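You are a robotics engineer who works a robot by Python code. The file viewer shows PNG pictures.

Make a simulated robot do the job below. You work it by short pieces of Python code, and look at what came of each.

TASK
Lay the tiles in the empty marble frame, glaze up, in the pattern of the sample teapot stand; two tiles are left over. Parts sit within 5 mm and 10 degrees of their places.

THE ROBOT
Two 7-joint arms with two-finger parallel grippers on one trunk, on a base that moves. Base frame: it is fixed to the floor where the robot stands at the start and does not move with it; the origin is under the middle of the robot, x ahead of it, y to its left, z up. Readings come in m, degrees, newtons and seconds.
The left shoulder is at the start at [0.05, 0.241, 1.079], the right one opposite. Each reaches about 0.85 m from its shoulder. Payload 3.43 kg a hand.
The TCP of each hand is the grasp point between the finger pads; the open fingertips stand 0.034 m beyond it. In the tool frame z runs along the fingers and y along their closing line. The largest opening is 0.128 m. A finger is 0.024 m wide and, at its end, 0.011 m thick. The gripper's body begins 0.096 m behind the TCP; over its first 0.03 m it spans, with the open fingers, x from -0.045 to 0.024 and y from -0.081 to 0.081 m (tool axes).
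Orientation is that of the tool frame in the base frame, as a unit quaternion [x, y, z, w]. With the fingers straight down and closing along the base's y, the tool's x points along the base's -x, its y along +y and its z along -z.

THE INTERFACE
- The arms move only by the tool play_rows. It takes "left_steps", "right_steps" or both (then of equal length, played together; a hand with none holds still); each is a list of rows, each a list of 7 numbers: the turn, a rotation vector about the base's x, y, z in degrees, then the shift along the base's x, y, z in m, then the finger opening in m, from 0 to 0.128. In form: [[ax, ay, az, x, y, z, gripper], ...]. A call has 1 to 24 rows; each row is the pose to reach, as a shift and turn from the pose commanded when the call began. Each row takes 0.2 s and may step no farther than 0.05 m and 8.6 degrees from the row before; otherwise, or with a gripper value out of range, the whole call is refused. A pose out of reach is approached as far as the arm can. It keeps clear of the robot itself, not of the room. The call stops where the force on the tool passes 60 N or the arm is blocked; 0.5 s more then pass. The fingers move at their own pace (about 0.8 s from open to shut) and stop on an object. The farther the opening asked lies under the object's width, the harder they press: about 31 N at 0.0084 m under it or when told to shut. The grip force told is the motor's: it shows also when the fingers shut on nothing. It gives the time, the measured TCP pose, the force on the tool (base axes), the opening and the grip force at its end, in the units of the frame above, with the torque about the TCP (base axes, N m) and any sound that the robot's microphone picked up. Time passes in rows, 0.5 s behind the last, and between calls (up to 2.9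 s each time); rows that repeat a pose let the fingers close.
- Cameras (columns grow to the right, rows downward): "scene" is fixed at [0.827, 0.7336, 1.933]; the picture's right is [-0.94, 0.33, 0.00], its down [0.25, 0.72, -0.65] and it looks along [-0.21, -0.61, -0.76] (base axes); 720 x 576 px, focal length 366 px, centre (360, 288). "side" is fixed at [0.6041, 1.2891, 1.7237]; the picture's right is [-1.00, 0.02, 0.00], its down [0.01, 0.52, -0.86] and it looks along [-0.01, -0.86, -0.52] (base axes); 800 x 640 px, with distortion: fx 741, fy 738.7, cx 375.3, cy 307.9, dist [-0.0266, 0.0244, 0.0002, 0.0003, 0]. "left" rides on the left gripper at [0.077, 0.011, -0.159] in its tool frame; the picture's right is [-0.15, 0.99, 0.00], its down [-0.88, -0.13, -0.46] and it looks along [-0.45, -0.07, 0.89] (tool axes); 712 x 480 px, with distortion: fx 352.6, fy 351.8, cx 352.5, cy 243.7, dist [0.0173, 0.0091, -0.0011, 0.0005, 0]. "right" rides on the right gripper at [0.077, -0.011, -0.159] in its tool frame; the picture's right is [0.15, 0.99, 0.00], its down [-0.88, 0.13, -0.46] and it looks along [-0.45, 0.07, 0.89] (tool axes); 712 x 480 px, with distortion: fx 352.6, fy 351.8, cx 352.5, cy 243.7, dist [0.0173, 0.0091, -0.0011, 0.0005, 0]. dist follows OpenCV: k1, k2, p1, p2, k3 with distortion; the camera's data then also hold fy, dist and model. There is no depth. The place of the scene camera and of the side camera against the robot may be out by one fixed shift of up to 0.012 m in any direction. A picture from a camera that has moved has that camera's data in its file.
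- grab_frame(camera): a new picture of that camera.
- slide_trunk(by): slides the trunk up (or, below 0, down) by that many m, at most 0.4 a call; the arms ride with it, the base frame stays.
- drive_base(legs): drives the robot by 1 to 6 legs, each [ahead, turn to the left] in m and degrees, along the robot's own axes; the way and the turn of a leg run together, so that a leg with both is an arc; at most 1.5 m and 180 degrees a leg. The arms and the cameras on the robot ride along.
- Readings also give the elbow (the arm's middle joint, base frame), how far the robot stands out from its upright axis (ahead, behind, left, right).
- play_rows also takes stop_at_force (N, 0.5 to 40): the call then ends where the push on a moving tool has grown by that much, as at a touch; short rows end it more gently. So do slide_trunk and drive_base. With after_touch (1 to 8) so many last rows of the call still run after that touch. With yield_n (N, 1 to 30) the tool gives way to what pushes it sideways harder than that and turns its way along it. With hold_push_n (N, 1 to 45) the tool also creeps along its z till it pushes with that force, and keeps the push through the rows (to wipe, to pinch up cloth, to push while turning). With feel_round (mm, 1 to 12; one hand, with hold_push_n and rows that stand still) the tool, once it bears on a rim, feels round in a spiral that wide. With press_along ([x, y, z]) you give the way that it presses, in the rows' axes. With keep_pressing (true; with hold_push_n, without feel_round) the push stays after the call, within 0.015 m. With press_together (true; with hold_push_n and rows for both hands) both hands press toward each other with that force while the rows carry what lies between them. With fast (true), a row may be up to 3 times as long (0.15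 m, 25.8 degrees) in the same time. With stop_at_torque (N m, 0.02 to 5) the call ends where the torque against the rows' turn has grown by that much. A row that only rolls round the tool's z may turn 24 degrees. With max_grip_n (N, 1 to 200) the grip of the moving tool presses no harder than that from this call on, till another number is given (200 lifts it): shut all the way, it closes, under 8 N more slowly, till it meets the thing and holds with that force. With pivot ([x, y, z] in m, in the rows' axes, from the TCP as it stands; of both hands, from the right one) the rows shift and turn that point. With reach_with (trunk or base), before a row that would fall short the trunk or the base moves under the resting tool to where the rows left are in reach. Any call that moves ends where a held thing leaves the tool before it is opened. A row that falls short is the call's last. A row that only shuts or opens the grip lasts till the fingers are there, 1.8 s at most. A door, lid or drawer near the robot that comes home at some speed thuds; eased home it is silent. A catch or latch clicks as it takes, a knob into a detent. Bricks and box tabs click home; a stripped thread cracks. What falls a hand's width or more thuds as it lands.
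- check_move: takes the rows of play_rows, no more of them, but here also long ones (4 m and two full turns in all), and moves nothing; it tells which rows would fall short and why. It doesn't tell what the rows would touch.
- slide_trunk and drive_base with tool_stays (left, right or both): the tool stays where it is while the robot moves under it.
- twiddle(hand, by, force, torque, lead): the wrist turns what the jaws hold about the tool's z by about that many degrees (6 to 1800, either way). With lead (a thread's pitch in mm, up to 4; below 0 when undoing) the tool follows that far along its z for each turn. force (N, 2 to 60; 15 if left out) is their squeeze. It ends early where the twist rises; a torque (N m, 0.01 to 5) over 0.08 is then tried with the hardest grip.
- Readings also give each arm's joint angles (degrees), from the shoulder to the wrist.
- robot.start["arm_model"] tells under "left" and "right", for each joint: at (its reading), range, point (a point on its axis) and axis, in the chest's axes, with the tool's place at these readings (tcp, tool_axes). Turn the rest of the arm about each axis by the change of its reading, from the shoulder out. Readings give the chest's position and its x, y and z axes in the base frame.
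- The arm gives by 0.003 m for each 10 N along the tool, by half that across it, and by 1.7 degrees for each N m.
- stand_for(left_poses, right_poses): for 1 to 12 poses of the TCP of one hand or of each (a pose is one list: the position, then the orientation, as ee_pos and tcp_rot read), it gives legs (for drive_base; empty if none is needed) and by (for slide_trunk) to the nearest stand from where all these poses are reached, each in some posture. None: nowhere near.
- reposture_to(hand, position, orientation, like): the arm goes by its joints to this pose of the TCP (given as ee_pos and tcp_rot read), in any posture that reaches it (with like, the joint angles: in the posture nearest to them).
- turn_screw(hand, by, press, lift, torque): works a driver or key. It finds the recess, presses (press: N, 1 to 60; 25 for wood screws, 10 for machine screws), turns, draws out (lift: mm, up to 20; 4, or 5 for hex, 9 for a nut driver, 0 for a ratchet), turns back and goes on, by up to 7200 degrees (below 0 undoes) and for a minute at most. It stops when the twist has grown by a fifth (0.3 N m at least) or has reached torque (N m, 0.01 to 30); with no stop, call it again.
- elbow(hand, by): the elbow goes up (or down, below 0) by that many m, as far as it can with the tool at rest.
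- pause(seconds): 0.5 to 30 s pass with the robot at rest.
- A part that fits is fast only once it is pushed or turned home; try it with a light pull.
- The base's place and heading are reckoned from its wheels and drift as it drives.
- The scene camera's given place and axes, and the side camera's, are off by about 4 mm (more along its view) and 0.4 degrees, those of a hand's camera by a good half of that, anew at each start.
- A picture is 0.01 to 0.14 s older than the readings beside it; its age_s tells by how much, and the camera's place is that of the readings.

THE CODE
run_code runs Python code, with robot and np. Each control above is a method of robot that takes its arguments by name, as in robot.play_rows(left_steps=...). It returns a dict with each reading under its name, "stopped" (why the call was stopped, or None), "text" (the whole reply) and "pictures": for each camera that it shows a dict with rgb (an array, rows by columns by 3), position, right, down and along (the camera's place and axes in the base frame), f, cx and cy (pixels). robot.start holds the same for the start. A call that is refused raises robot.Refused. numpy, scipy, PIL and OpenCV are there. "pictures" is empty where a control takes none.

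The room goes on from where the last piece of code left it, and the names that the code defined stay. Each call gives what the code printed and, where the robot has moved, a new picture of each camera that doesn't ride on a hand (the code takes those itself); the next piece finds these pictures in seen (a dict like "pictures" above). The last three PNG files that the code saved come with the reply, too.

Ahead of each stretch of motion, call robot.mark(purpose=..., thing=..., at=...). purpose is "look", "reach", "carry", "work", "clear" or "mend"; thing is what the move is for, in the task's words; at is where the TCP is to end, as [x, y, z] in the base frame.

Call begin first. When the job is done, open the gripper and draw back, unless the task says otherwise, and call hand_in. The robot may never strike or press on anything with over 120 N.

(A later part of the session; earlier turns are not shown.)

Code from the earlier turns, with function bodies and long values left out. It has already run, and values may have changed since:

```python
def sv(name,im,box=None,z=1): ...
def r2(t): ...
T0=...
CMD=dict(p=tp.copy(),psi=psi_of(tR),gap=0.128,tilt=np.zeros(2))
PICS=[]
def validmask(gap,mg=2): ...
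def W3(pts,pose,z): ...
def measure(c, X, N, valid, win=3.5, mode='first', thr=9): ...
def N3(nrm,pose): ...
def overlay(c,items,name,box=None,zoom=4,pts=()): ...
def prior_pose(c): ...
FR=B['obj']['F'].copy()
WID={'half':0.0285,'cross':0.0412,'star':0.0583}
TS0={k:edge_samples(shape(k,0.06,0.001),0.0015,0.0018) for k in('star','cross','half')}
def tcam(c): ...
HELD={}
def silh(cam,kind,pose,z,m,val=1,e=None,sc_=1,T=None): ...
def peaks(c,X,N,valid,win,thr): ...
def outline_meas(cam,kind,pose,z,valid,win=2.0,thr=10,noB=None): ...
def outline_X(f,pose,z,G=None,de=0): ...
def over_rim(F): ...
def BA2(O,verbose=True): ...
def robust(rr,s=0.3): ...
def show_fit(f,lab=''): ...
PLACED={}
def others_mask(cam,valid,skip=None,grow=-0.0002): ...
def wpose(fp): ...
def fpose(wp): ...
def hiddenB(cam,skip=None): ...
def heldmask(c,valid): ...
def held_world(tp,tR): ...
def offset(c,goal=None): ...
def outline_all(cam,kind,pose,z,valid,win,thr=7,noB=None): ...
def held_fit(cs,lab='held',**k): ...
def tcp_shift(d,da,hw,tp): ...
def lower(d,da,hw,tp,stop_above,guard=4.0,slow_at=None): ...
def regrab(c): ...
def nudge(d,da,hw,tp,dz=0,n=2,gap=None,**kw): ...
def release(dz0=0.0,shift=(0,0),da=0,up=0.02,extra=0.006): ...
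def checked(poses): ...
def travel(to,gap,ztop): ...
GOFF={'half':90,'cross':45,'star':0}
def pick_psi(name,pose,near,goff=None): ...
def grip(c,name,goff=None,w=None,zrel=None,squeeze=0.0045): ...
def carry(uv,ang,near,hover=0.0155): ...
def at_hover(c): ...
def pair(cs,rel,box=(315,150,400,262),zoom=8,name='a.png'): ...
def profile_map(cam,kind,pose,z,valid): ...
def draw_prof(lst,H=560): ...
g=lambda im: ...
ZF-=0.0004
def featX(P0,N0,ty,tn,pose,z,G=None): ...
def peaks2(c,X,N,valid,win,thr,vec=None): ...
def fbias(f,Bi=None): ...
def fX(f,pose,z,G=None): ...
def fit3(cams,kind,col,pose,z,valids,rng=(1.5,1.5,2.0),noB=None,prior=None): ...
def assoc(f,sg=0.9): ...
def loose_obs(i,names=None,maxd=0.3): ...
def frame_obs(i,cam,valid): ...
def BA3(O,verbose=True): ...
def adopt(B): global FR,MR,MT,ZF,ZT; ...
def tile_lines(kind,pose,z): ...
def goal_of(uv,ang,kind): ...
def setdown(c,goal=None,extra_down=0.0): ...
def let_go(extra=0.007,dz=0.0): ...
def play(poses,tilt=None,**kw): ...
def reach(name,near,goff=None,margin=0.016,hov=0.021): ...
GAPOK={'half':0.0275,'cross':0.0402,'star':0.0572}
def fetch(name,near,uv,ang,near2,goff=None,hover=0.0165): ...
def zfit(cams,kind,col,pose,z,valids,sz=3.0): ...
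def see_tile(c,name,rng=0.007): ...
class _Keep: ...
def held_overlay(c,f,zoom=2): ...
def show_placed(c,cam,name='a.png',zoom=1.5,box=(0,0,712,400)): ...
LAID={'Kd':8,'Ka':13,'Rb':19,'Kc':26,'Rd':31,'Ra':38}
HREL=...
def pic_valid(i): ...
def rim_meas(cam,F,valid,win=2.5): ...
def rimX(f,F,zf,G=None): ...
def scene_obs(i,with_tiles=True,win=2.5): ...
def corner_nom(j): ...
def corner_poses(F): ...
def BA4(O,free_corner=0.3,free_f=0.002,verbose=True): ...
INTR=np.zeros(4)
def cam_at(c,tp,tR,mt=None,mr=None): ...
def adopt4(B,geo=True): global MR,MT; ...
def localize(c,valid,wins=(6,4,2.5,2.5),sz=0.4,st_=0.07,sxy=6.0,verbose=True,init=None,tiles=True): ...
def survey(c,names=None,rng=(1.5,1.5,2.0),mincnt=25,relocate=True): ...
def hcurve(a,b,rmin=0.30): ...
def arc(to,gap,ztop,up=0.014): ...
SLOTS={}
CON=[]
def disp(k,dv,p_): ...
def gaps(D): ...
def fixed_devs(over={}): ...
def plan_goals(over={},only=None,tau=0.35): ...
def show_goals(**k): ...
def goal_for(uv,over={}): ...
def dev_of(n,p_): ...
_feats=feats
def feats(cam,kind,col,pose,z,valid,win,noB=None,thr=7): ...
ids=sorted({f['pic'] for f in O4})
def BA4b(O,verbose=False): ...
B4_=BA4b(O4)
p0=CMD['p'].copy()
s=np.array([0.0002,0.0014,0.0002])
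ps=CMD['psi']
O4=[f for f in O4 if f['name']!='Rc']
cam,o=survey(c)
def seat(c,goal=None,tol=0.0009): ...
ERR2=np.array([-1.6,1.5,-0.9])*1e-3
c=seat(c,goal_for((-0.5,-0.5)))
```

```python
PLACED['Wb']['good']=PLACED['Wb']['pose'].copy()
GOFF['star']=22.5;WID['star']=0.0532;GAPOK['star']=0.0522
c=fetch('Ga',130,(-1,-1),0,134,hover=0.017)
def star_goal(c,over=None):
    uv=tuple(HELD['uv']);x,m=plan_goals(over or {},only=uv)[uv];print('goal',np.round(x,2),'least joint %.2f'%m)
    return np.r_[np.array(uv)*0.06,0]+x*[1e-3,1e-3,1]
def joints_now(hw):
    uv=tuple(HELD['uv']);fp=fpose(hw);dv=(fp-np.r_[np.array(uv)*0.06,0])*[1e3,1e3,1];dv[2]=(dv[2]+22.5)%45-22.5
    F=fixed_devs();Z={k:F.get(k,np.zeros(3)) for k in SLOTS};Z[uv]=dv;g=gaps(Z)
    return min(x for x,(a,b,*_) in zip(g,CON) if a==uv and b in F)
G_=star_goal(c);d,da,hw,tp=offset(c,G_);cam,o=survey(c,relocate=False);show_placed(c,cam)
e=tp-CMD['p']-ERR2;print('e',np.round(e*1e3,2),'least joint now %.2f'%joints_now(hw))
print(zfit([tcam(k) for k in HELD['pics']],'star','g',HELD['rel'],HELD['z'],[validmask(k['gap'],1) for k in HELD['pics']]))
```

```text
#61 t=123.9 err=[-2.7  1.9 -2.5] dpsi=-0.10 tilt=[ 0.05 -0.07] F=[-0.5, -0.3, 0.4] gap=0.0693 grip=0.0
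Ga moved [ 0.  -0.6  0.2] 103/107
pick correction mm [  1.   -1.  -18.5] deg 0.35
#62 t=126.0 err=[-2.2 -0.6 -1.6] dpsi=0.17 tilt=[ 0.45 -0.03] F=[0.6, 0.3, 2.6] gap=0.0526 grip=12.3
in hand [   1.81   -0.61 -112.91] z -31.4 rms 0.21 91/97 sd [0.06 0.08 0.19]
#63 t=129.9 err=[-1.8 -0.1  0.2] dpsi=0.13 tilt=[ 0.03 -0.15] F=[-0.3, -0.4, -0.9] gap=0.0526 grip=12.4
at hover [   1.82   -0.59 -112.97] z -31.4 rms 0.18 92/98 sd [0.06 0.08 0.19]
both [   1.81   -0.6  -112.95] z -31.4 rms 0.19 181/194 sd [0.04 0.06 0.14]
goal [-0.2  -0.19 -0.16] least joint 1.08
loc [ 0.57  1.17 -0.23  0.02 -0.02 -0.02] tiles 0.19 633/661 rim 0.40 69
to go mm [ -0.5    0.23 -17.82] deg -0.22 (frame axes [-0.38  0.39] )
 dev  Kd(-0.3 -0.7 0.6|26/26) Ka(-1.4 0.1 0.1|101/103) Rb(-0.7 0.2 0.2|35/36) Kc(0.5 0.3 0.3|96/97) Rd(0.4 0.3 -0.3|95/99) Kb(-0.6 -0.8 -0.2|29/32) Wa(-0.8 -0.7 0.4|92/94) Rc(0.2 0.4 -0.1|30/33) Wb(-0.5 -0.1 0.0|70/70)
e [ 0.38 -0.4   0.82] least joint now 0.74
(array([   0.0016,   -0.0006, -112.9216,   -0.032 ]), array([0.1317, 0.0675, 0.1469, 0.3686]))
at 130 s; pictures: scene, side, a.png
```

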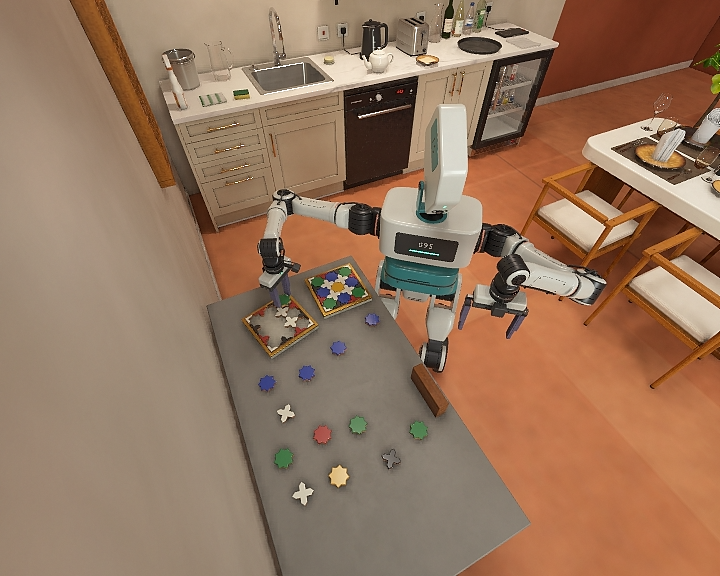

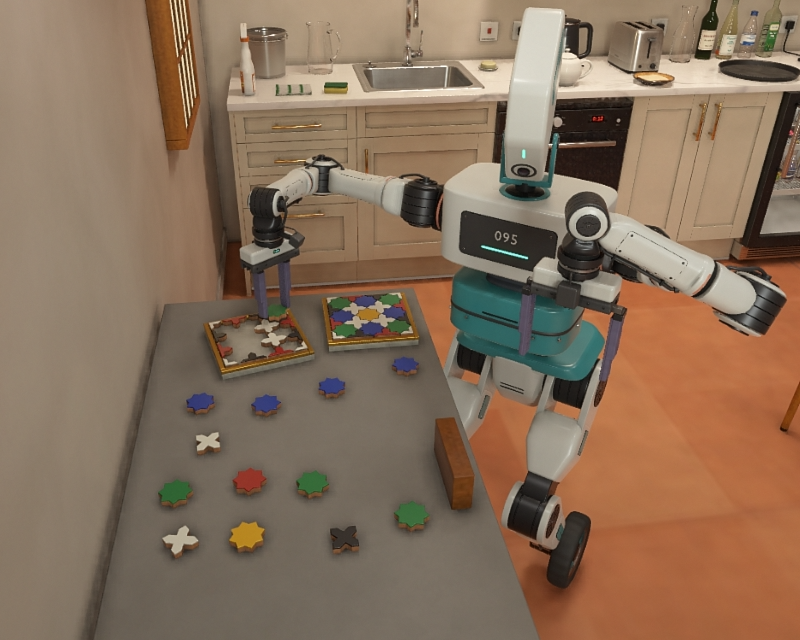

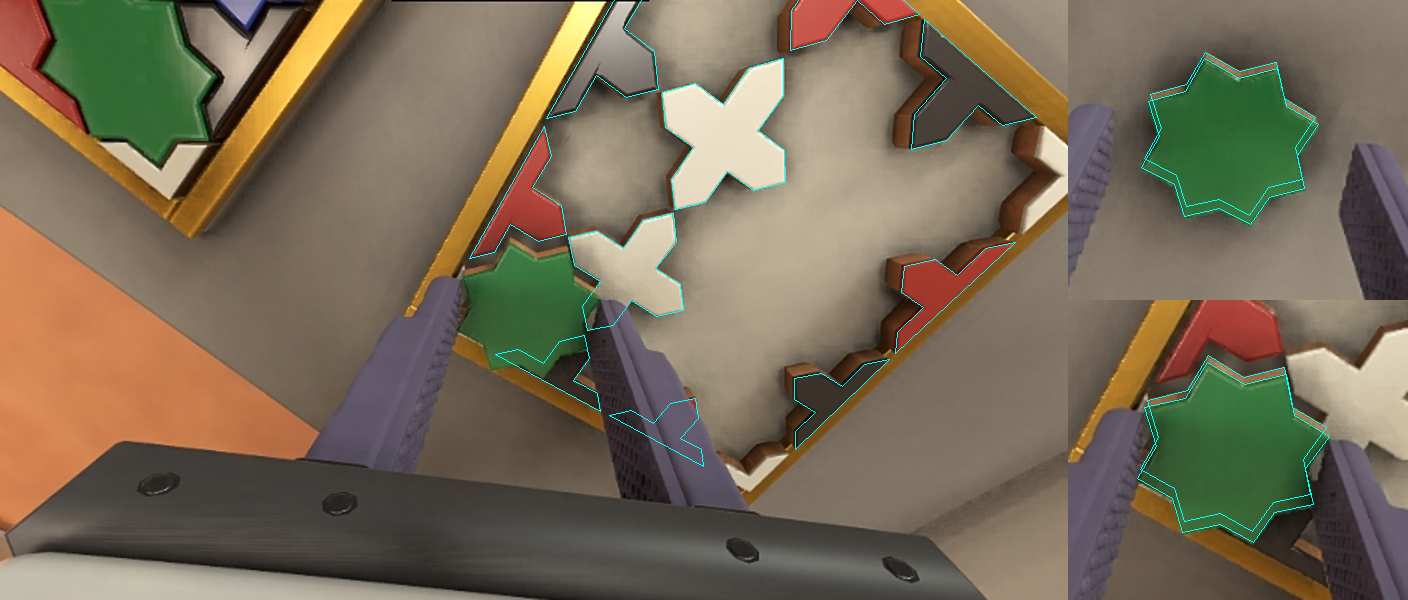

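```python
ZTOUCH=ZF+0.036
def refine_z():
    v,s=zfit([tcam(k) for k in HELD['pics']],HELD['kind'],T0[HELD['name']][1],HELD['rel'],HELD['z'],[validmask(k['gap'],1) for k in HELD['pics']],sz=0.5)
    print('held z %.2f -> %.2f'%(HELD['z']*1e3,v[3]*1e3));HELD['rel']=v[:3];HELD['z']=v[3]
def insert(c,G_,margin=0.0013):
    d,da,hw,tp=offset(c,G_);assert np.linalg.norm(d[:2])<0.005 and abs(da)<3 and c['locok']>60
    e=(tp-CMD['p']-ERR2);print('e',np.round(e*1e3,2));d=d+0.6*np.clip(e,-0.002,0.002)
    stop=ZTOUCH+margin+HELD['z']-ZF
    s=tcp_shift(d,da,hw,tp);p0=CMD['p'].copy();ps=CMD['psi']+da;h=-d[2];g=CMD['gap']
    hs=[max(h-0.0012,0.0152),0.0146,0.0140,0.0132,0.0122,0.0110,0.0095,0.0078];hs=[x for x in hs if x>stop+0.0005]+[stop]
    c=play([(*(p0[:2]+s),p0[2]-(h-x),ps,g) for x in hs],stop_at_force=3.5)
    return c
def check_in(c,G_):
    f=held_fit(c,'inserted',rng=(0.8,0.8,1.5));print('  slip',np.round((f['pose']-HELD['rel'])*[1e3,1e3,1],2))
    d,da,hw,tp=offset(c,G_);print('e',np.round((tp-CMD['p']-ERR2)*1e3,2),'finger gap to tops %.2f'%((tp[2]-ZTOUCH)*1e3),'least joint %.2f'%joints_now(hw));return f,d,da,hw,tp
refine_z();c=insert(c,G_);f,d,da,hw,tp=check_in(c,G_);cam,o=survey(c,relocate=False)
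overlay(cam,[],'a.png',box=(260,110,460,290),zoom=5)
```

```text
held z -31.43 -> -31.77
loc [ 0.57  1.17 -0.23  0.02 -0.02 -0.02] tiles 0.19 633/661 rim 0.40 69
to go mm [ -0.6    0.31 -17.48] deg -0.26 (frame axes [-0.44  0.51] )
e [ 0.38 -0.4   0.82]
#64 t=132.1 err=[-2.1  0.1 -1.2] dpsi=-0.09 tilt=[ 0.08 -0.08] F=[0.6, 0.0, -0.2] gap=0.0526 grip=12.3
inserted [   1.8    -0.24 -112.89] z -31.8 rms 0.52 70/97 sd [0.07 0.11 0.23]
  slip [0.12 0.37 0.01]
loc [-0.02  1.05 -0.03  0.02 -0.03 -0.02] tiles 0.20 583/617 rim 0.23 64
to go mm [ 0.63  0.1  -4.83] deg 0.24 (frame axes [ 0.62 -0.14] )
e [-0.56 -0.3  -0.37] finger gap to tops 0.61 least joint 0.51
 dev  Kd(-0.4 -0.5 0.4|38/38) Ka(-1.5 0.1 0.2|98/103) Rb(-0.7 0.3 0.2|29/32) Kc(0.5 0.3 0.3|96/97) Rd(0.3 0.4 -0.2|89/98) Kb(-0.5 -0.8 -0.2|30/31) Wa(-0.8 -0.7 0.3|90/93) Wb(-0.5 -0.1 0.0|61/61)
at 132 s; pictures: scene, side, a.png
```

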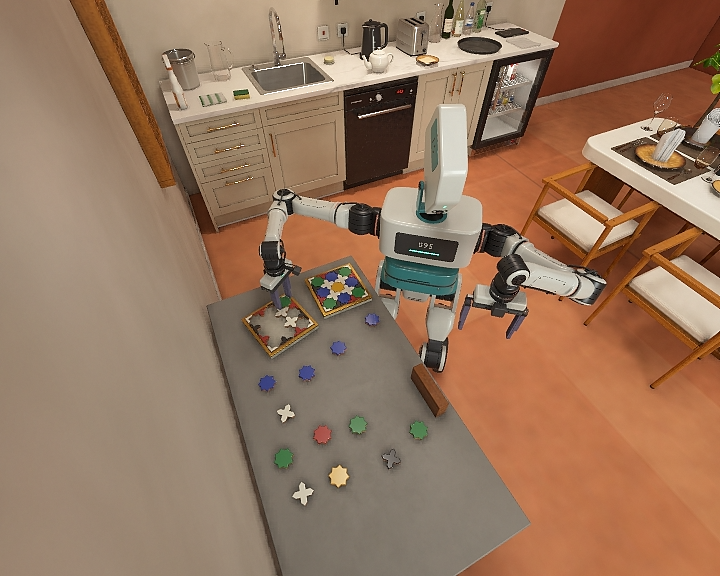

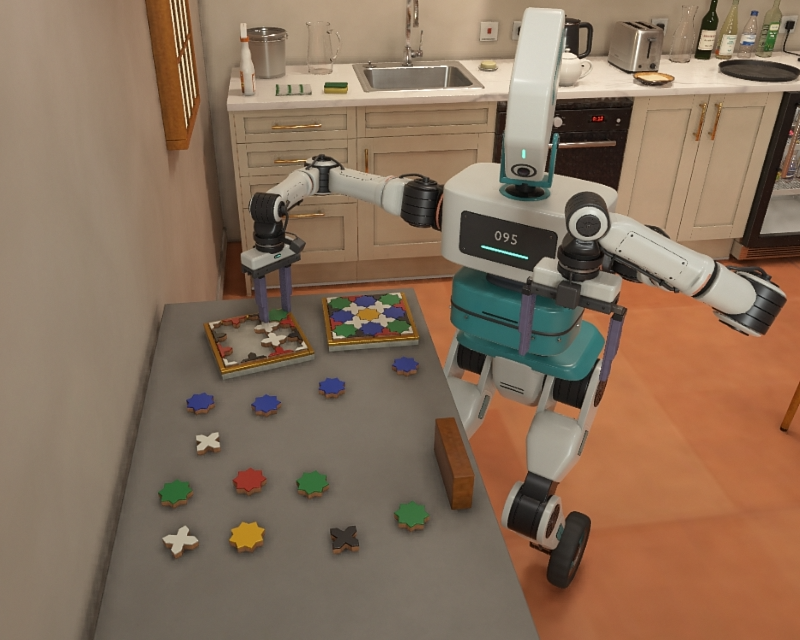

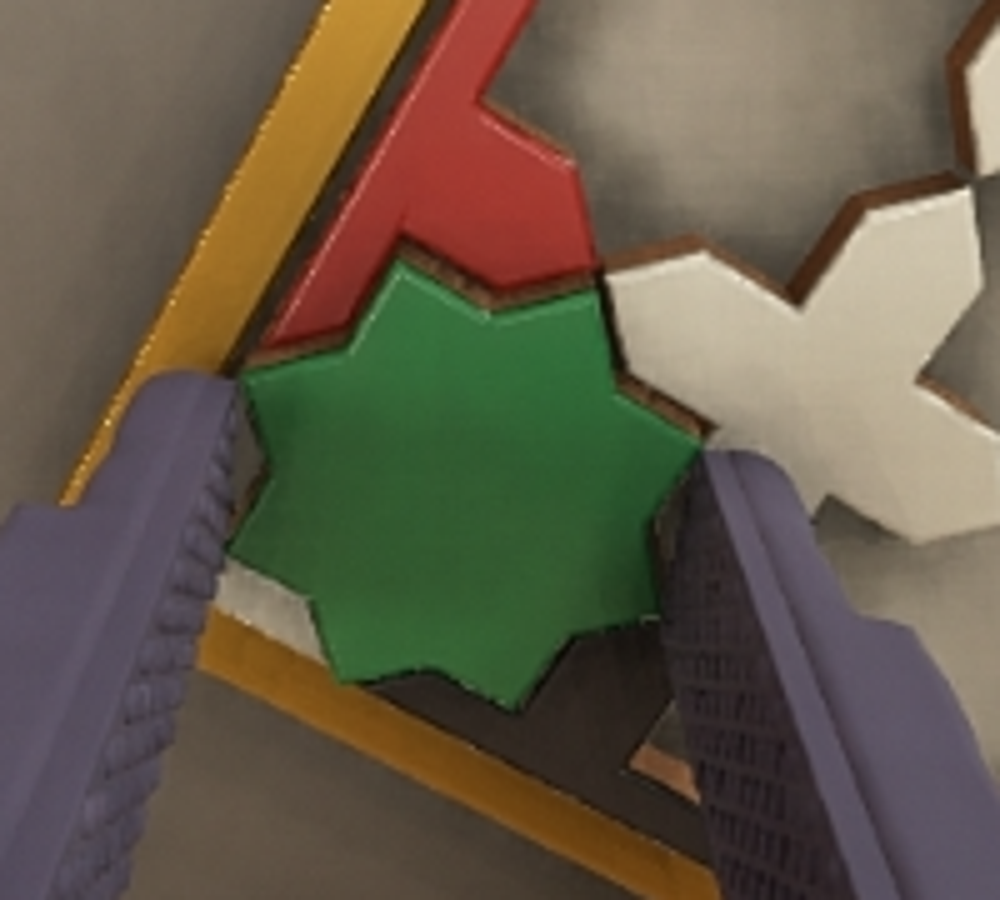

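```python
def drop_in():
    n=HELD['name'];HREL[n]=(HELD['rel'].copy(),HELD['z']);c=let_go(extra=0.008);LAID[n]=len(PICS)-1
    cam,o=survey(c);v=validmask(c['gap'])
    if n in o:
        w,s=zfit([cam],'star',T0[n][1],o[n]['pose'],ZF,[v]);print('height over its place %.1f +- %.1f mm'%((w[3]-ZF)*1e3,s[3]))
    show_placed(c,cam);overlay(cam,[],'b.png',box=(250,100,470,290),zoom=4);return c,o
c,o=drop_in()
```

```text
#65 t=132.9 err=[-2.1  0.1 -1.2] dpsi=-0.10 tilt=[ 0.07 -0.09] F=[-0.7, -0.3, 0.3] gap=0.0604 grip=0.0
loc [ 0.04  1.01 -0.12  0.02 -0.02 -0.01] tiles 0.21 642/704 rim 0.21 65
 dev  Kd(-0.2 -0.6 0.4|76/78) Ka(-1.5 0.1 0.2|100/102) Rb(-0.6 0.2 -0.1|29/32) Kc(0.5 0.3 0.3|96/97) Rd(0.3 0.4 -0.2|85/98) Kb(-0.5 -0.8 -0.2|29/31) Wa(-0.8 -0.7 0.4|91/93) Rc(-0.0 0.8 -0.1|37/39) Wb(-0.6 -0.1 0.1|79/79) Ga(-1.2 -0.1 -0.6|60/83)
height over its place -0.7 +- 0.7 mm
at 133 s; pictures: scene, side, a.png, b.png
```

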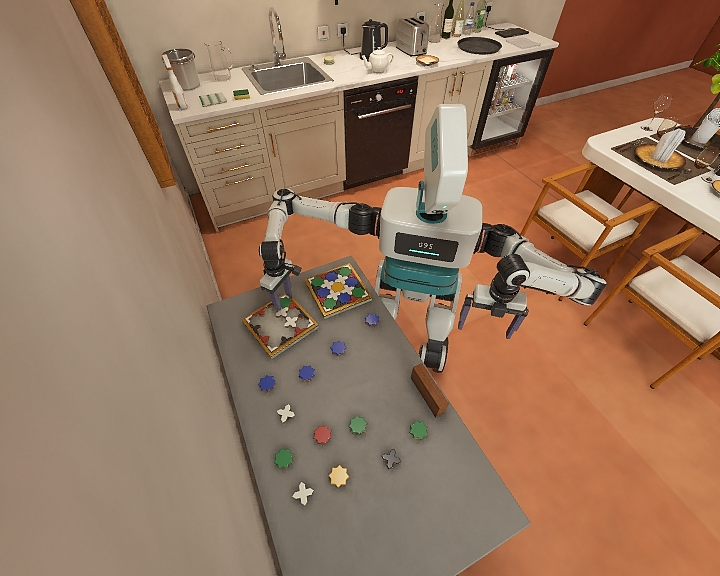

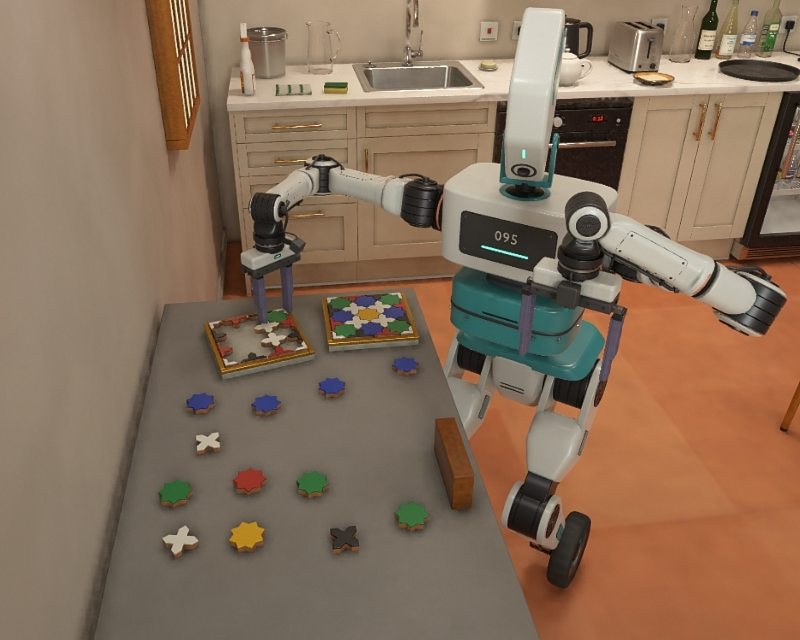

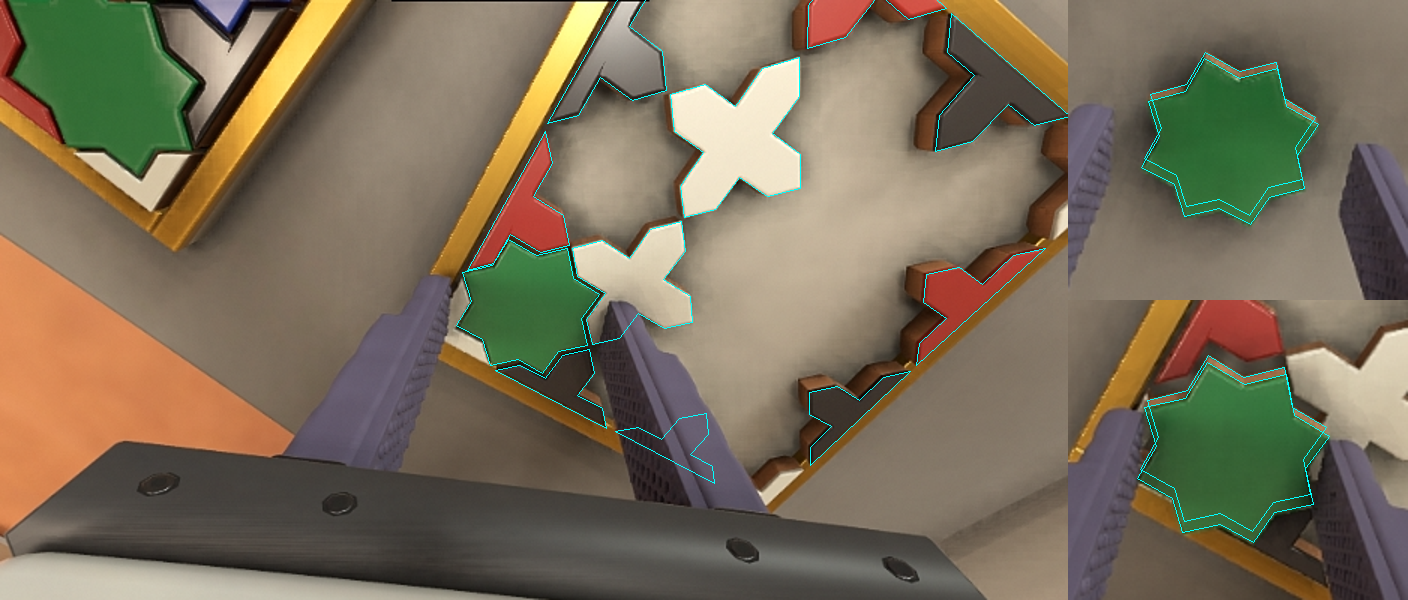

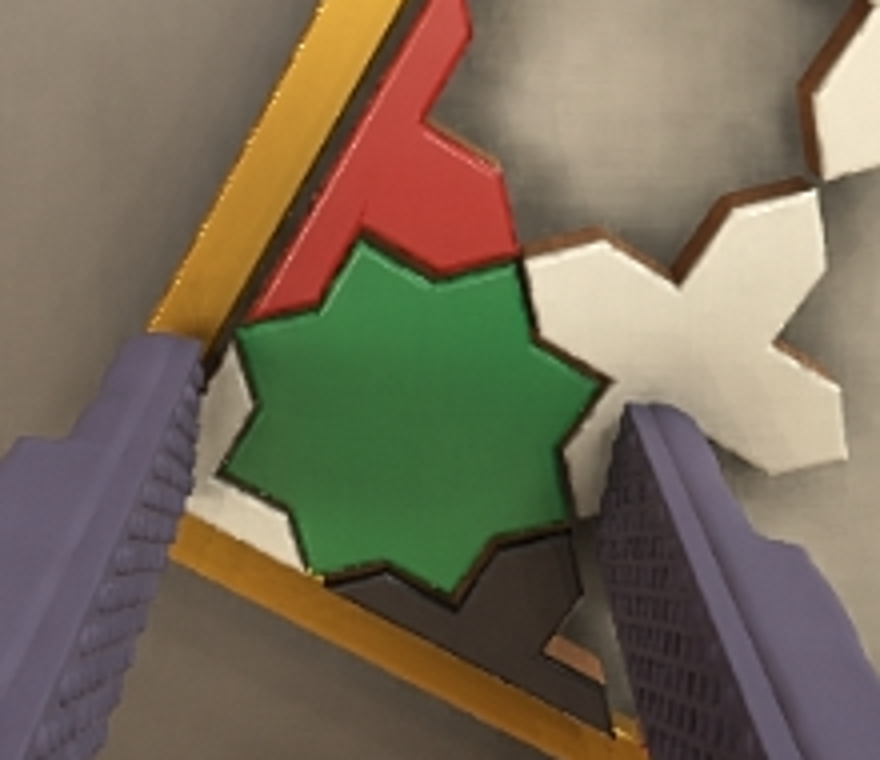

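```python
PLACED['Rc']['pose']=PLACED['Rc']['good']=(PLACED['Rc']['good']+o['Rc']['fp'])/2
def hover_star(name,near,uv,near2):
    c=fetch(name,near,uv,0,near2,hover=0.017);refine_z();localize(c,heldmask(c,validmask(c['gap'])),verbose=False)
    cam,o=survey(c,relocate=False);show_placed(c,cam);return c,o
c,o=hover_star('Ba',119,(-1,0),134)
G_=star_goal(c);d,da,hw,tp=offset(c,G_);print('e',np.round((tp-CMD['p']-ERR2)*1e3,2),'least joint now %.2f'%joints_now(hw))
```

```text
#66 t=136.0 err=[-0.8  0.5  0. ] dpsi=-0.01 tilt=[ 0.22 -0.06] F=[0.4, 0.0, 0.3] gap=0.0686 grip=0.0
Ba moved [ 0.5 -1.5 -0.1] 91/107
pick correction mm [ -0.5  -0.4 -21. ] deg 0.02
#67 t=137.6 err=[-0.9 -0.1 -1.6] dpsi=0.06 tilt=[ 0.08 -0.28] F=[-0.5, 0.1, -0.2] gap=0.0532 grip=15.3
in hand [  -0.61   -0.59 -112.6 ] z -30.2 rms 0.31 85/99 sd [0.06 0.09 0.2 ]
#68 t=140.2 err=[-4.5  0.  -1.2] dpsi=0.24 tilt=[0.14 0.18] F=[-1.1, 0.1, -0.5] gap=0.0524 grip=15.6
at hover [  -0.5    -0.62 -112.6 ] z -30.2 rms 0.20 86/94 sd [0.06 0.09 0.2 ]
both [  -0.54   -0.61 -112.55] z -30.2 rms 0.23 168/192 sd [0.04 0.06 0.14]
held z -30.20 -> -29.85
 dev  Kd(-0.3 -0.9 0.0|35/36) Ka(-1.5 0.1 0.2|45/47) Rb(-0.6 0.1 -0.0|47/47) Rd(0.3 0.2 -0.4|95/97) Wa(-0.7 -0.8 0.4|56/59) Wb(-0.6 -0.1 0.2|50/50) Ga(-1.0 -0.2 -1.2|50/54)
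goal [-0.32 -0.18  0.  ] least joint 0.56
loc [-0.03  1.12 -0.15 -0.03 -0.01 -0.12] tiles 0.19 436/457 rim 0.16 77
to go mm [  2.76  -0.16 -16.92] deg -0.10 (frame axes [ 2.51 -1.16] )
e [-2.93 -0.38 -0.44] least joint now -1.43
at 140 s; pictures: scene, side, a.png
```

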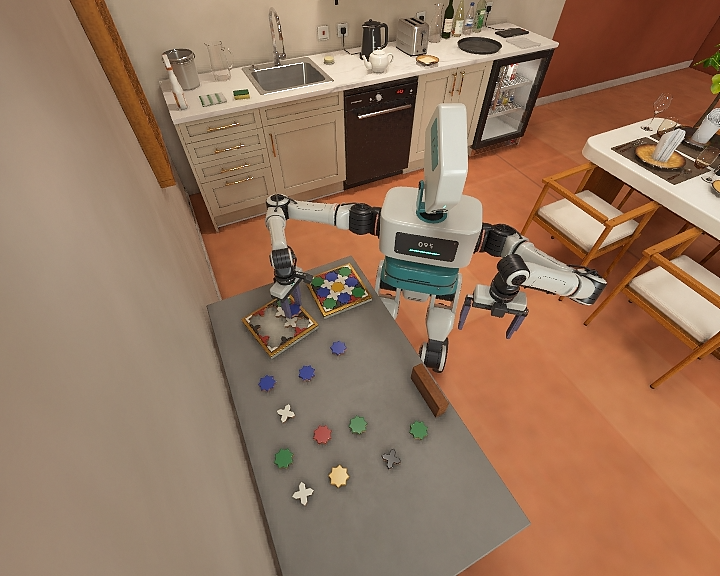

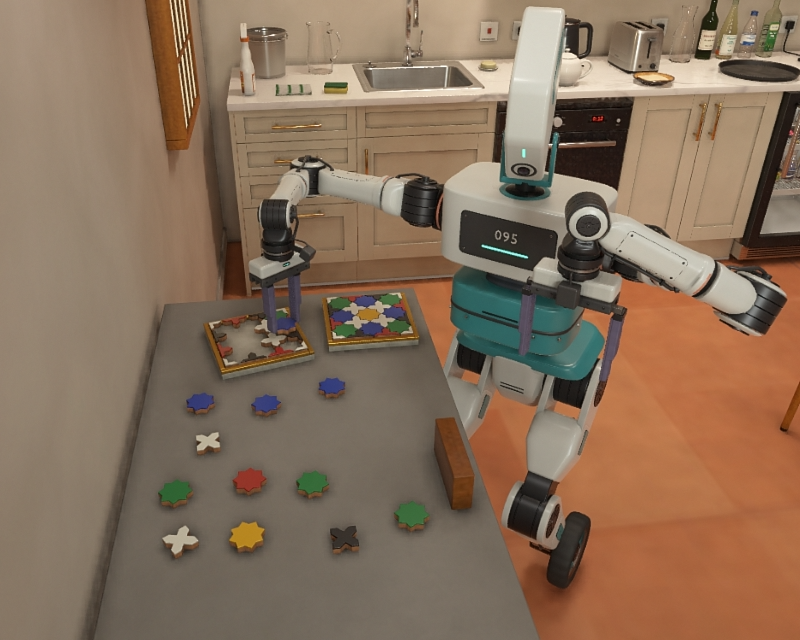

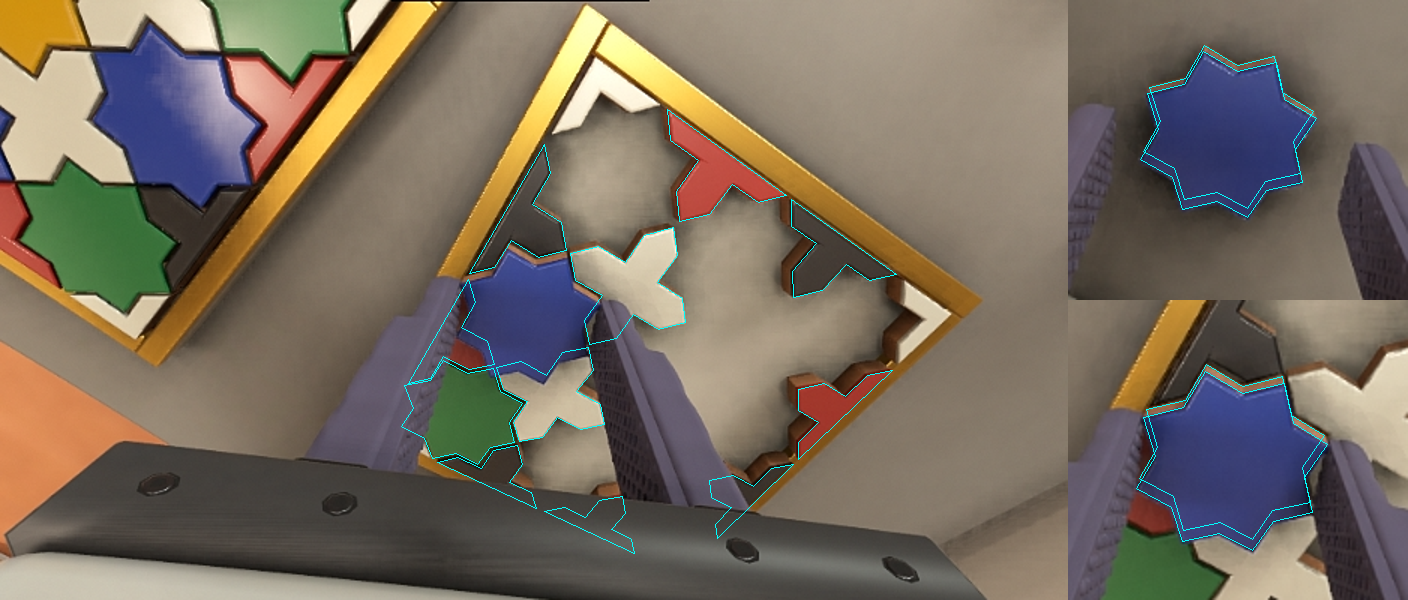

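```python
c2=regrab(c);print('settled by',(c2['position']-c['position'])*1e3)
d,da,hw,tp=offset(c2,G_)
def approach(c,G_,k=0.55,above=0.0145):
    d,da,hw,tp=offset(c,G_);assert np.linalg.norm(d[:2])<0.006 and abs(da)<3 and c['locok']>60
    e=(tp-CMD['p']-ERR2);print('e',np.round(e*1e3,2));d=d+k*np.clip(e,-0.003,0.003)
    s=tcp_shift(d,da,hw,tp);p0=CMD['p'].copy();h=-d[2];dz=min(0,above-h)
    return play([(*(p0[:2]+s*a),p0[2]+dz*b,CMD['psi']+da*a,CMD['gap']) for a,b in((0.7,0.4),(1,0.8),(1,1))])
c=approach(c2,G_);d,da,hw,tp=offset(c,G_);print('e',np.round((tp-CMD['p']-ERR2)*1e3,2),'least joint now %.2f'%joints_now(hw))
```

```text
settled by [0. 0. 0.]
loc [-0.05  1.12 -0.14 -0.03 -0.01 -0.13] tiles 0.20 434/455 rim 0.18 77
to go mm [  2.77  -0.16 -16.93] deg -0.10 (frame axes [ 2.52 -1.17] )
loc [-0.05  1.12 -0.14 -0.03 -0.01 -0.13] tiles 0.20 434/455 rim 0.18 77
to go mm [  2.77  -0.16 -16.93] deg -0.10 (frame axes [ 2.52 -1.17] )
e [-2.94 -0.38 -0.43]
#69 t=141.2 err=[-2.5 -0.1 -0.8] dpsi=0.27 tilt=[0.17 0.24] F=[-0.3, -0.3, -0.5] gap=0.0524 grip=15.0
loc [ 0.46  0.25 -0.6   0.02 -0.02  0.03] tiles 0.43 290/488 rim 2.04 74
to go mm [ -0.92   1.18 -14.15] deg -0.09 (frame axes [-0.42  1.44] )
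e [-0.49 -1.38 -0.54] least joint now -0.74
at 141 s; pictures: scene, side
```

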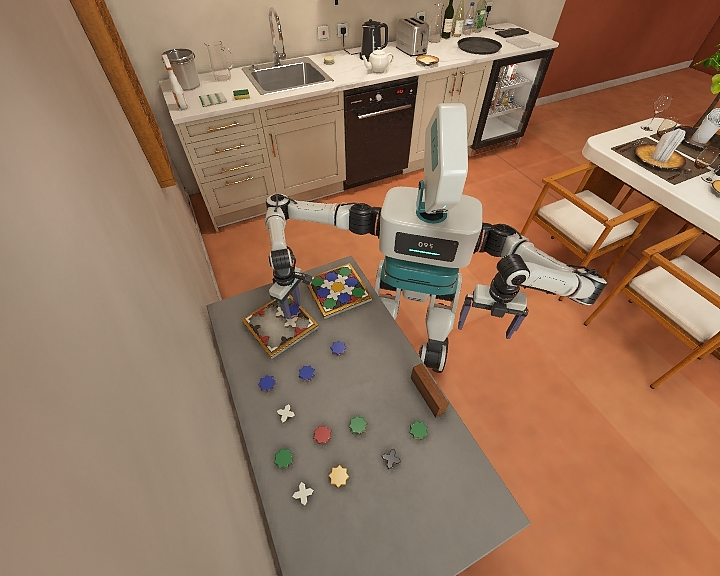

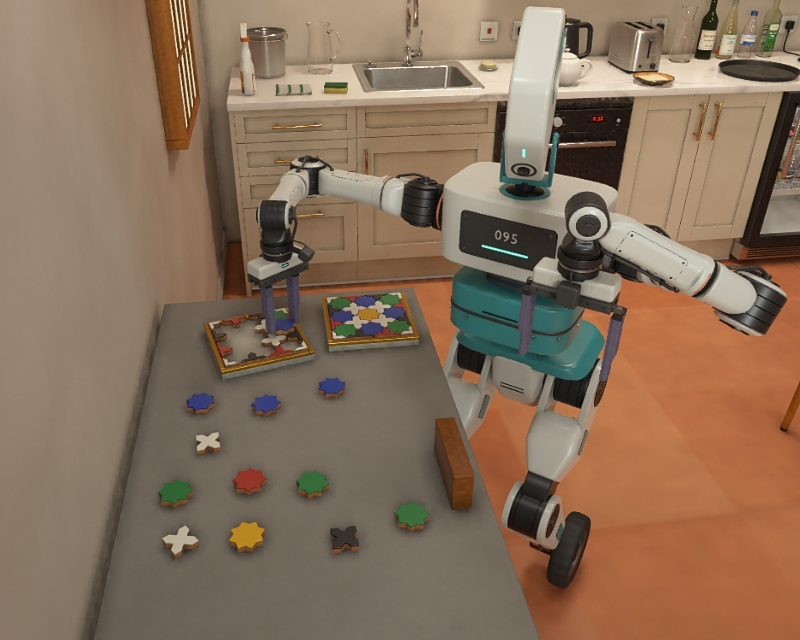

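```python
_localize=localize
def localize(c,valid,verbose=True,**k):
    tp0,_=prior_pose(c);inits=[np.r_[(c['cmd']['p']+ERR2-tp0)[:2]*1e3,0,0,0,0],np.array([0.4,1.4,0,0,0,0.])];best=None
    for ini,wins in [(i,(2.9,2.5,2.5)) for i in inits]+[(inits[1],(6,4,2.5,2.5))]:
        _localize(c,valid,wins=wins,init=ini,verbose=False,**k)
        if best is None or c['locok']>best[0]: best=(c['locok'],c['locv'].copy())
    return _localize(c,valid,wins=(2.5,2.5),init=best[1],verbose=verbose,**k)
d,da,hw,tp=offset(c,G_);print('e',np.round((tp-CMD['p']-ERR2)*1e3,2),'least joint now %.2f'%joints_now(hw))
c2=regrab(c);d,da,hw,tp=offset(c2,G_);print((c2['position']-c['position'])*1e3)
```

```text
loc [-0.11  1.56 -0.36 -0.02  0.    0.01] tiles 0.19 440/465 rim 0.14 76
to go mm [ -0.33  -0.1  -14.38] deg -0.07 (frame axes [-0.34  0.03] )
e [-1.06 -0.07 -0.31] least joint now 0.36
loc [-0.12  1.56 -0.36 -0.02  0.    0.01] tiles 0.18 446/467 rim 0.15 76
to go mm [ -0.33  -0.1  -14.39] deg -0.07 (frame axes [-0.34  0.03] )
[0. 0. 0.]
at 141 s; pictures: none, as the robot has not moved
```

```python
def insert(c,G_,margin=0.0014,k=0.5):
    d,da,hw,tp=offset(c,G_);assert np.linalg.norm(d[:2])<0.005 and abs(da)<3 and c['locok']>100
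    e=(tp-CMD['p']-ERR2);print('e',np.round(e*1e3,2));d=d+k*np.clip(e,-0.002,0.002)
    stop=ZTOUCH+margin+HELD['z']-ZF
    s=tcp_shift(d,da,hw,tp);p0=CMD['p'].copy();ps=CMD['psi']+da;h=-d[2];g=CMD['gap']
    hs=[x for x in [max(h-0.0012,0.0152),0.0146,0.0140] if x<h]+[0.0133,0.0124,0.0112,0.0097,0.008];hs=[x for x in hs if x>stop+0.0005]+[stop]
    return play([(*(p0[:2]+s),p0[2]-(h-x),ps,g) for x in hs],stop_at_force=3.5)
c=insert(c2,G_,k=0.2);f,d,da,hw,tp=check_in(c,G_);cam,o=survey(c,relocate=False)
overlay(cam,[],'a.png',box=(260,110,460,290),zoom=4)
```

```text
loc [-0.12  1.56 -0.36 -0.02  0.    0.01] tiles 0.18 446/467 rim 0.15 76
to go mm [ -0.33  -0.1  -14.39] deg -0.07 (frame axes [-0.34  0.03] )
e [-1.06 -0.07 -0.31]
#70 t=142.8 err=[-2.7 -0.  -1. ] dpsi=-0.27 tilt=[0.12 0.16] F=[-0.5, 0.0, 0.5] gap=0.0524 grip=15.4
inserted [  -0.4    -0.53 -112.71] z -29.8 rms 0.24 87/95 sd [0.06 0.09 0.2 ]
  slip [ 0.05  0.07 -0.08]
loc [ 0.27  1.03 -0.09 -0.01 -0.03 -0.08] tiles 0.19 457/475 rim 0.17 76
to go mm [ 0.    0.49 -7.57] deg 0.45 (frame axes [0.18 0.45] )
e [-0.84 -0.48 -0.22] finger gap to tops 1.42 least joint 0.06
 dev  Ka(-1.4 0.0 0.0|44/47) Rb(-0.6 0.1 -0.0|47/47) Rd(0.3 0.2 -0.3|94/97) Wa(-0.7 -0.8 0.4|84/85) Wb(-0.6 -0.2 0.0|52/52) Ga(-0.9 -0.4 -0.6|46/55)
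at 143 s; pictures: scene, side, a.png
```

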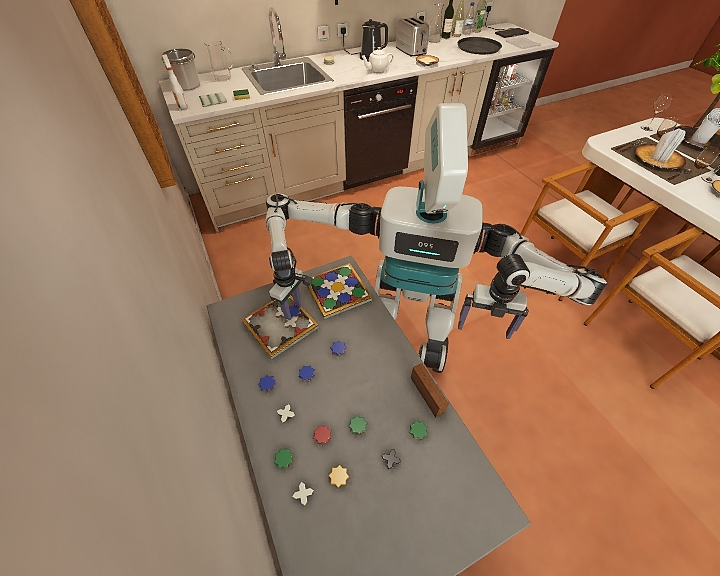

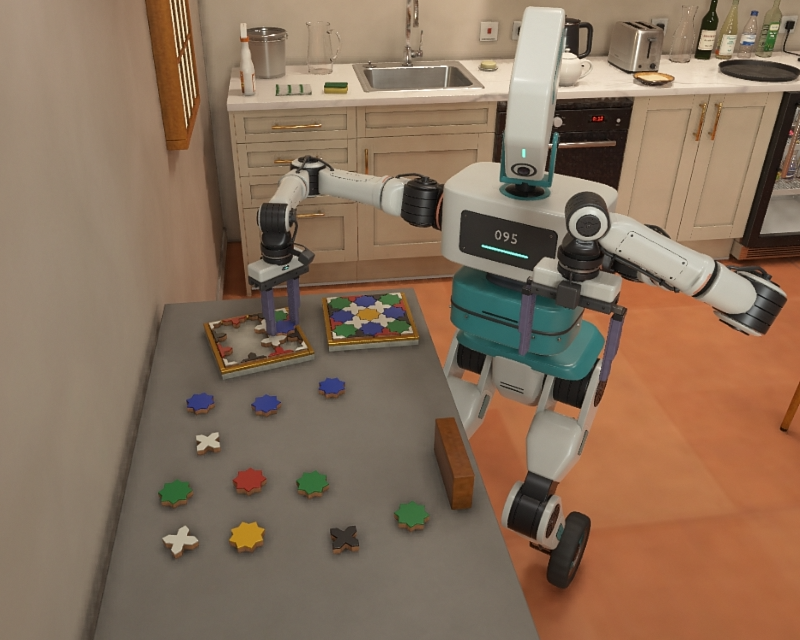

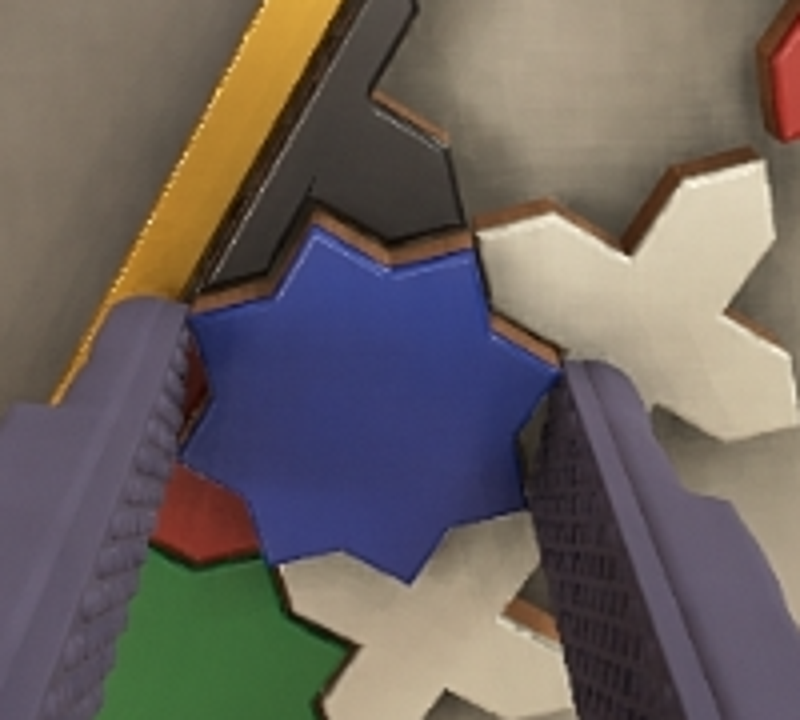

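```python
def drop_in():
    n=HELD['name'];HREL[n]=(HELD['rel'].copy(),HELD['z']);c=let_go(extra=0.008);LAID[n]=len(PICS)-1
    cam,o=survey(c);v=validmask(c['gap'])
    if n in o:
        w,s=zfit([cam],'star',T0[n][1],o[n]['pose'],ZF,[v]);print('height over its place %.1f +- %.1f mm'%((w[3]-ZF)*1e3,s[3]))
    overlay(cam,[],'a.png',box=(150,20,570,310),zoom=3);return c,o
c,o=drop_in()
```

```text
#71 t=143.8 err=[-2.7 -0.  -1. ] dpsi=-0.27 tilt=[0.12 0.17] F=[0.2, 0.2, -0.9] gap=0.0608 grip=0.0
loc [ 0.27  1.02 -0.2   0.02 -0.05 -0.09] tiles 0.20 507/560 rim 0.18 74
 dev  Ka(-1.4 0.0 0.1|46/47) Rb(-0.6 0.1 0.0|46/47) Rd(0.3 0.2 -0.4|92/97) Kb(-1.3 0.1 0.0|39/39) Wa(-0.7 -0.8 0.4|102/102) Rc(1.1 0.4 -0.5|29/33) Wb(-0.5 -0.4 0.2|83/96) Ga(-1.1 -0.2 -1.2|55/66) Ba(-0.7 -0.8 -0.9|62/83)
height over its place 3.3 +- 0.6 mm
at 144 s; pictures: scene, side, a.png
```

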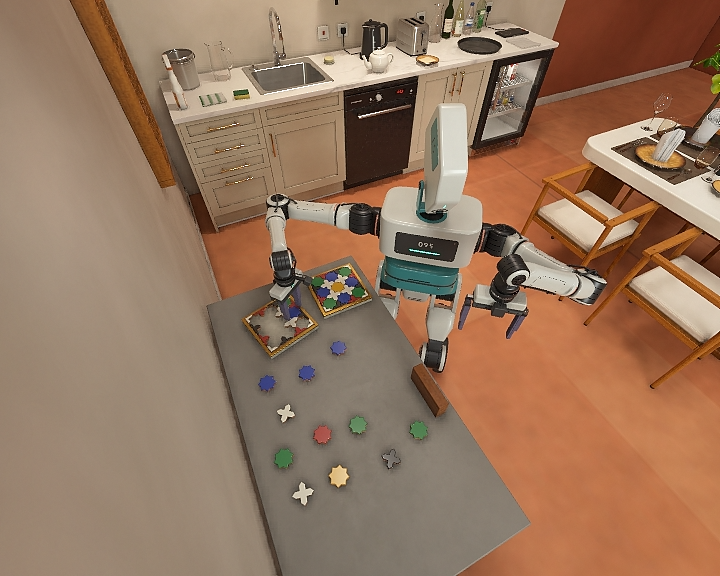

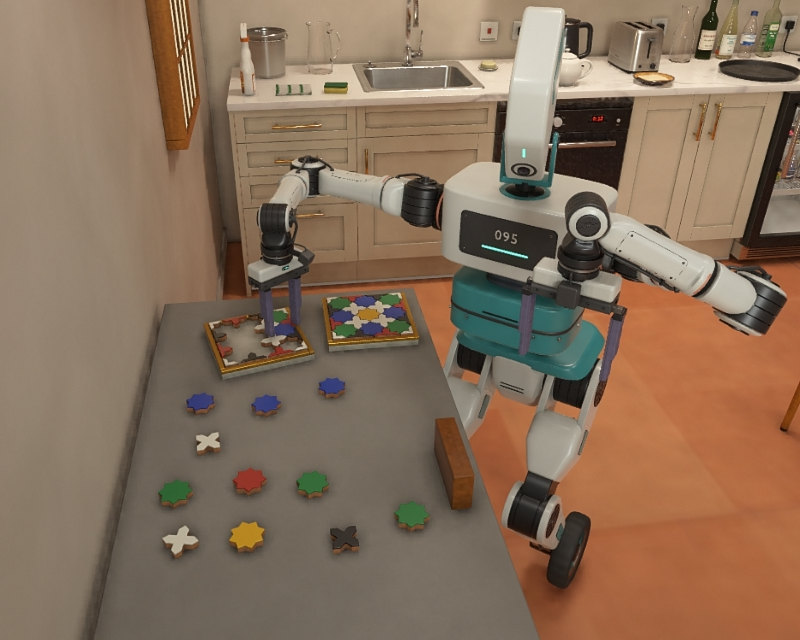

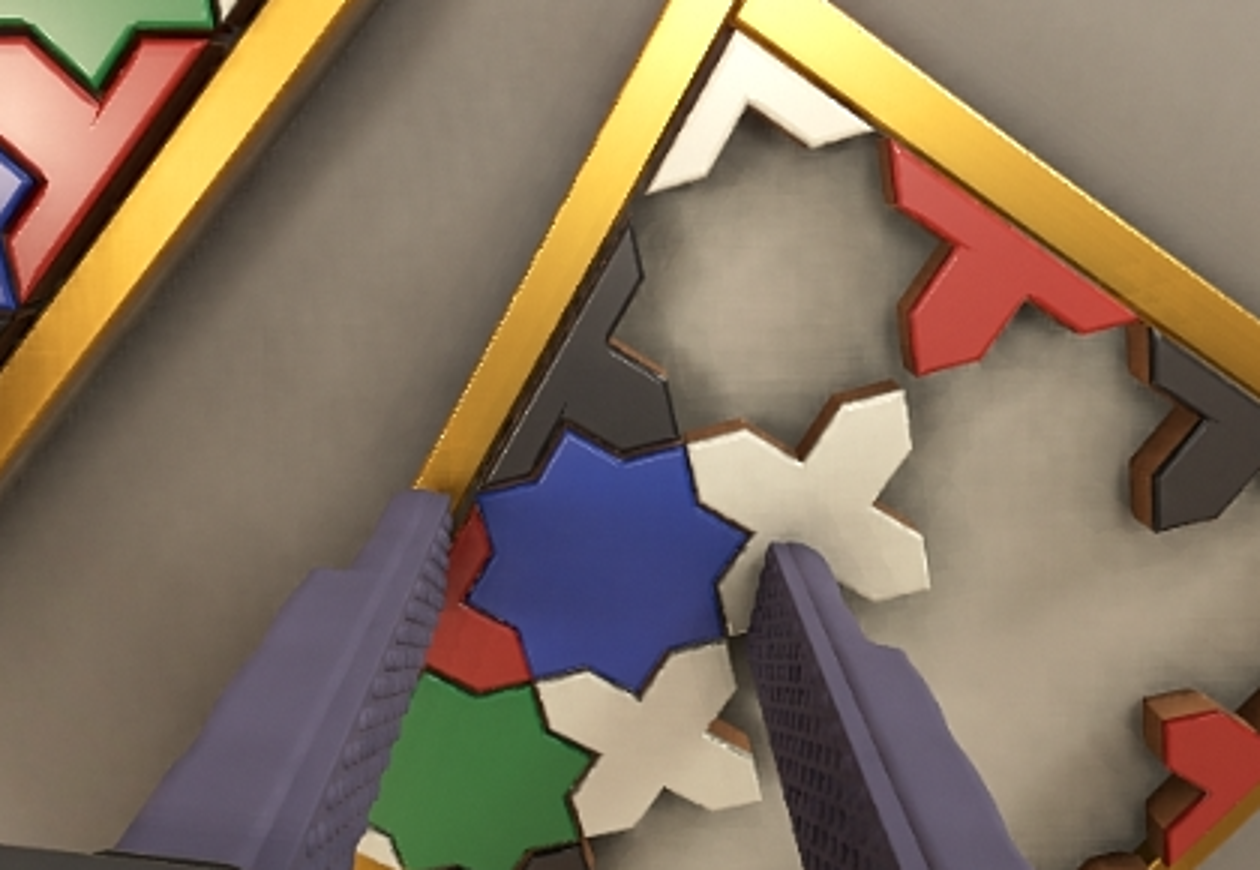

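```python
def top_meas(cam,kind,col,pose,z,valid,win=2.2):
    # edge of the flat glazed top, seen from inside
    pts,nrm,eid=TS0[kind];P=pts+nrm*(0.001-0.0013)
    q,n,ok,st=measure(cam,W3(P,pose,z),N3(nrm,pose),valid,win,thr=8);return P[ok],nrm[ok],q[ok],n[ok]
c2=regrab(c);localize(c2,validmask(c2['gap']));cam=cam_at(c2,*c2['loc'])
im=np.hstack([PICS[65]['rgb'][140:270,290:420],c2['rgb'][140:270,290:420]]);sv('a.png',((im/255.)**0.7*255).astype(np.uint8),None,6)
sv('b.png',seen['side']['rgb'],(235,295,325,365),12)
```

```text
loc [ 0.27  1.01 -0.21  0.02 -0.05 -0.08] tiles 0.21 510/560 rim 0.17 74
at 144 s; pictures: a.png, b.png
```

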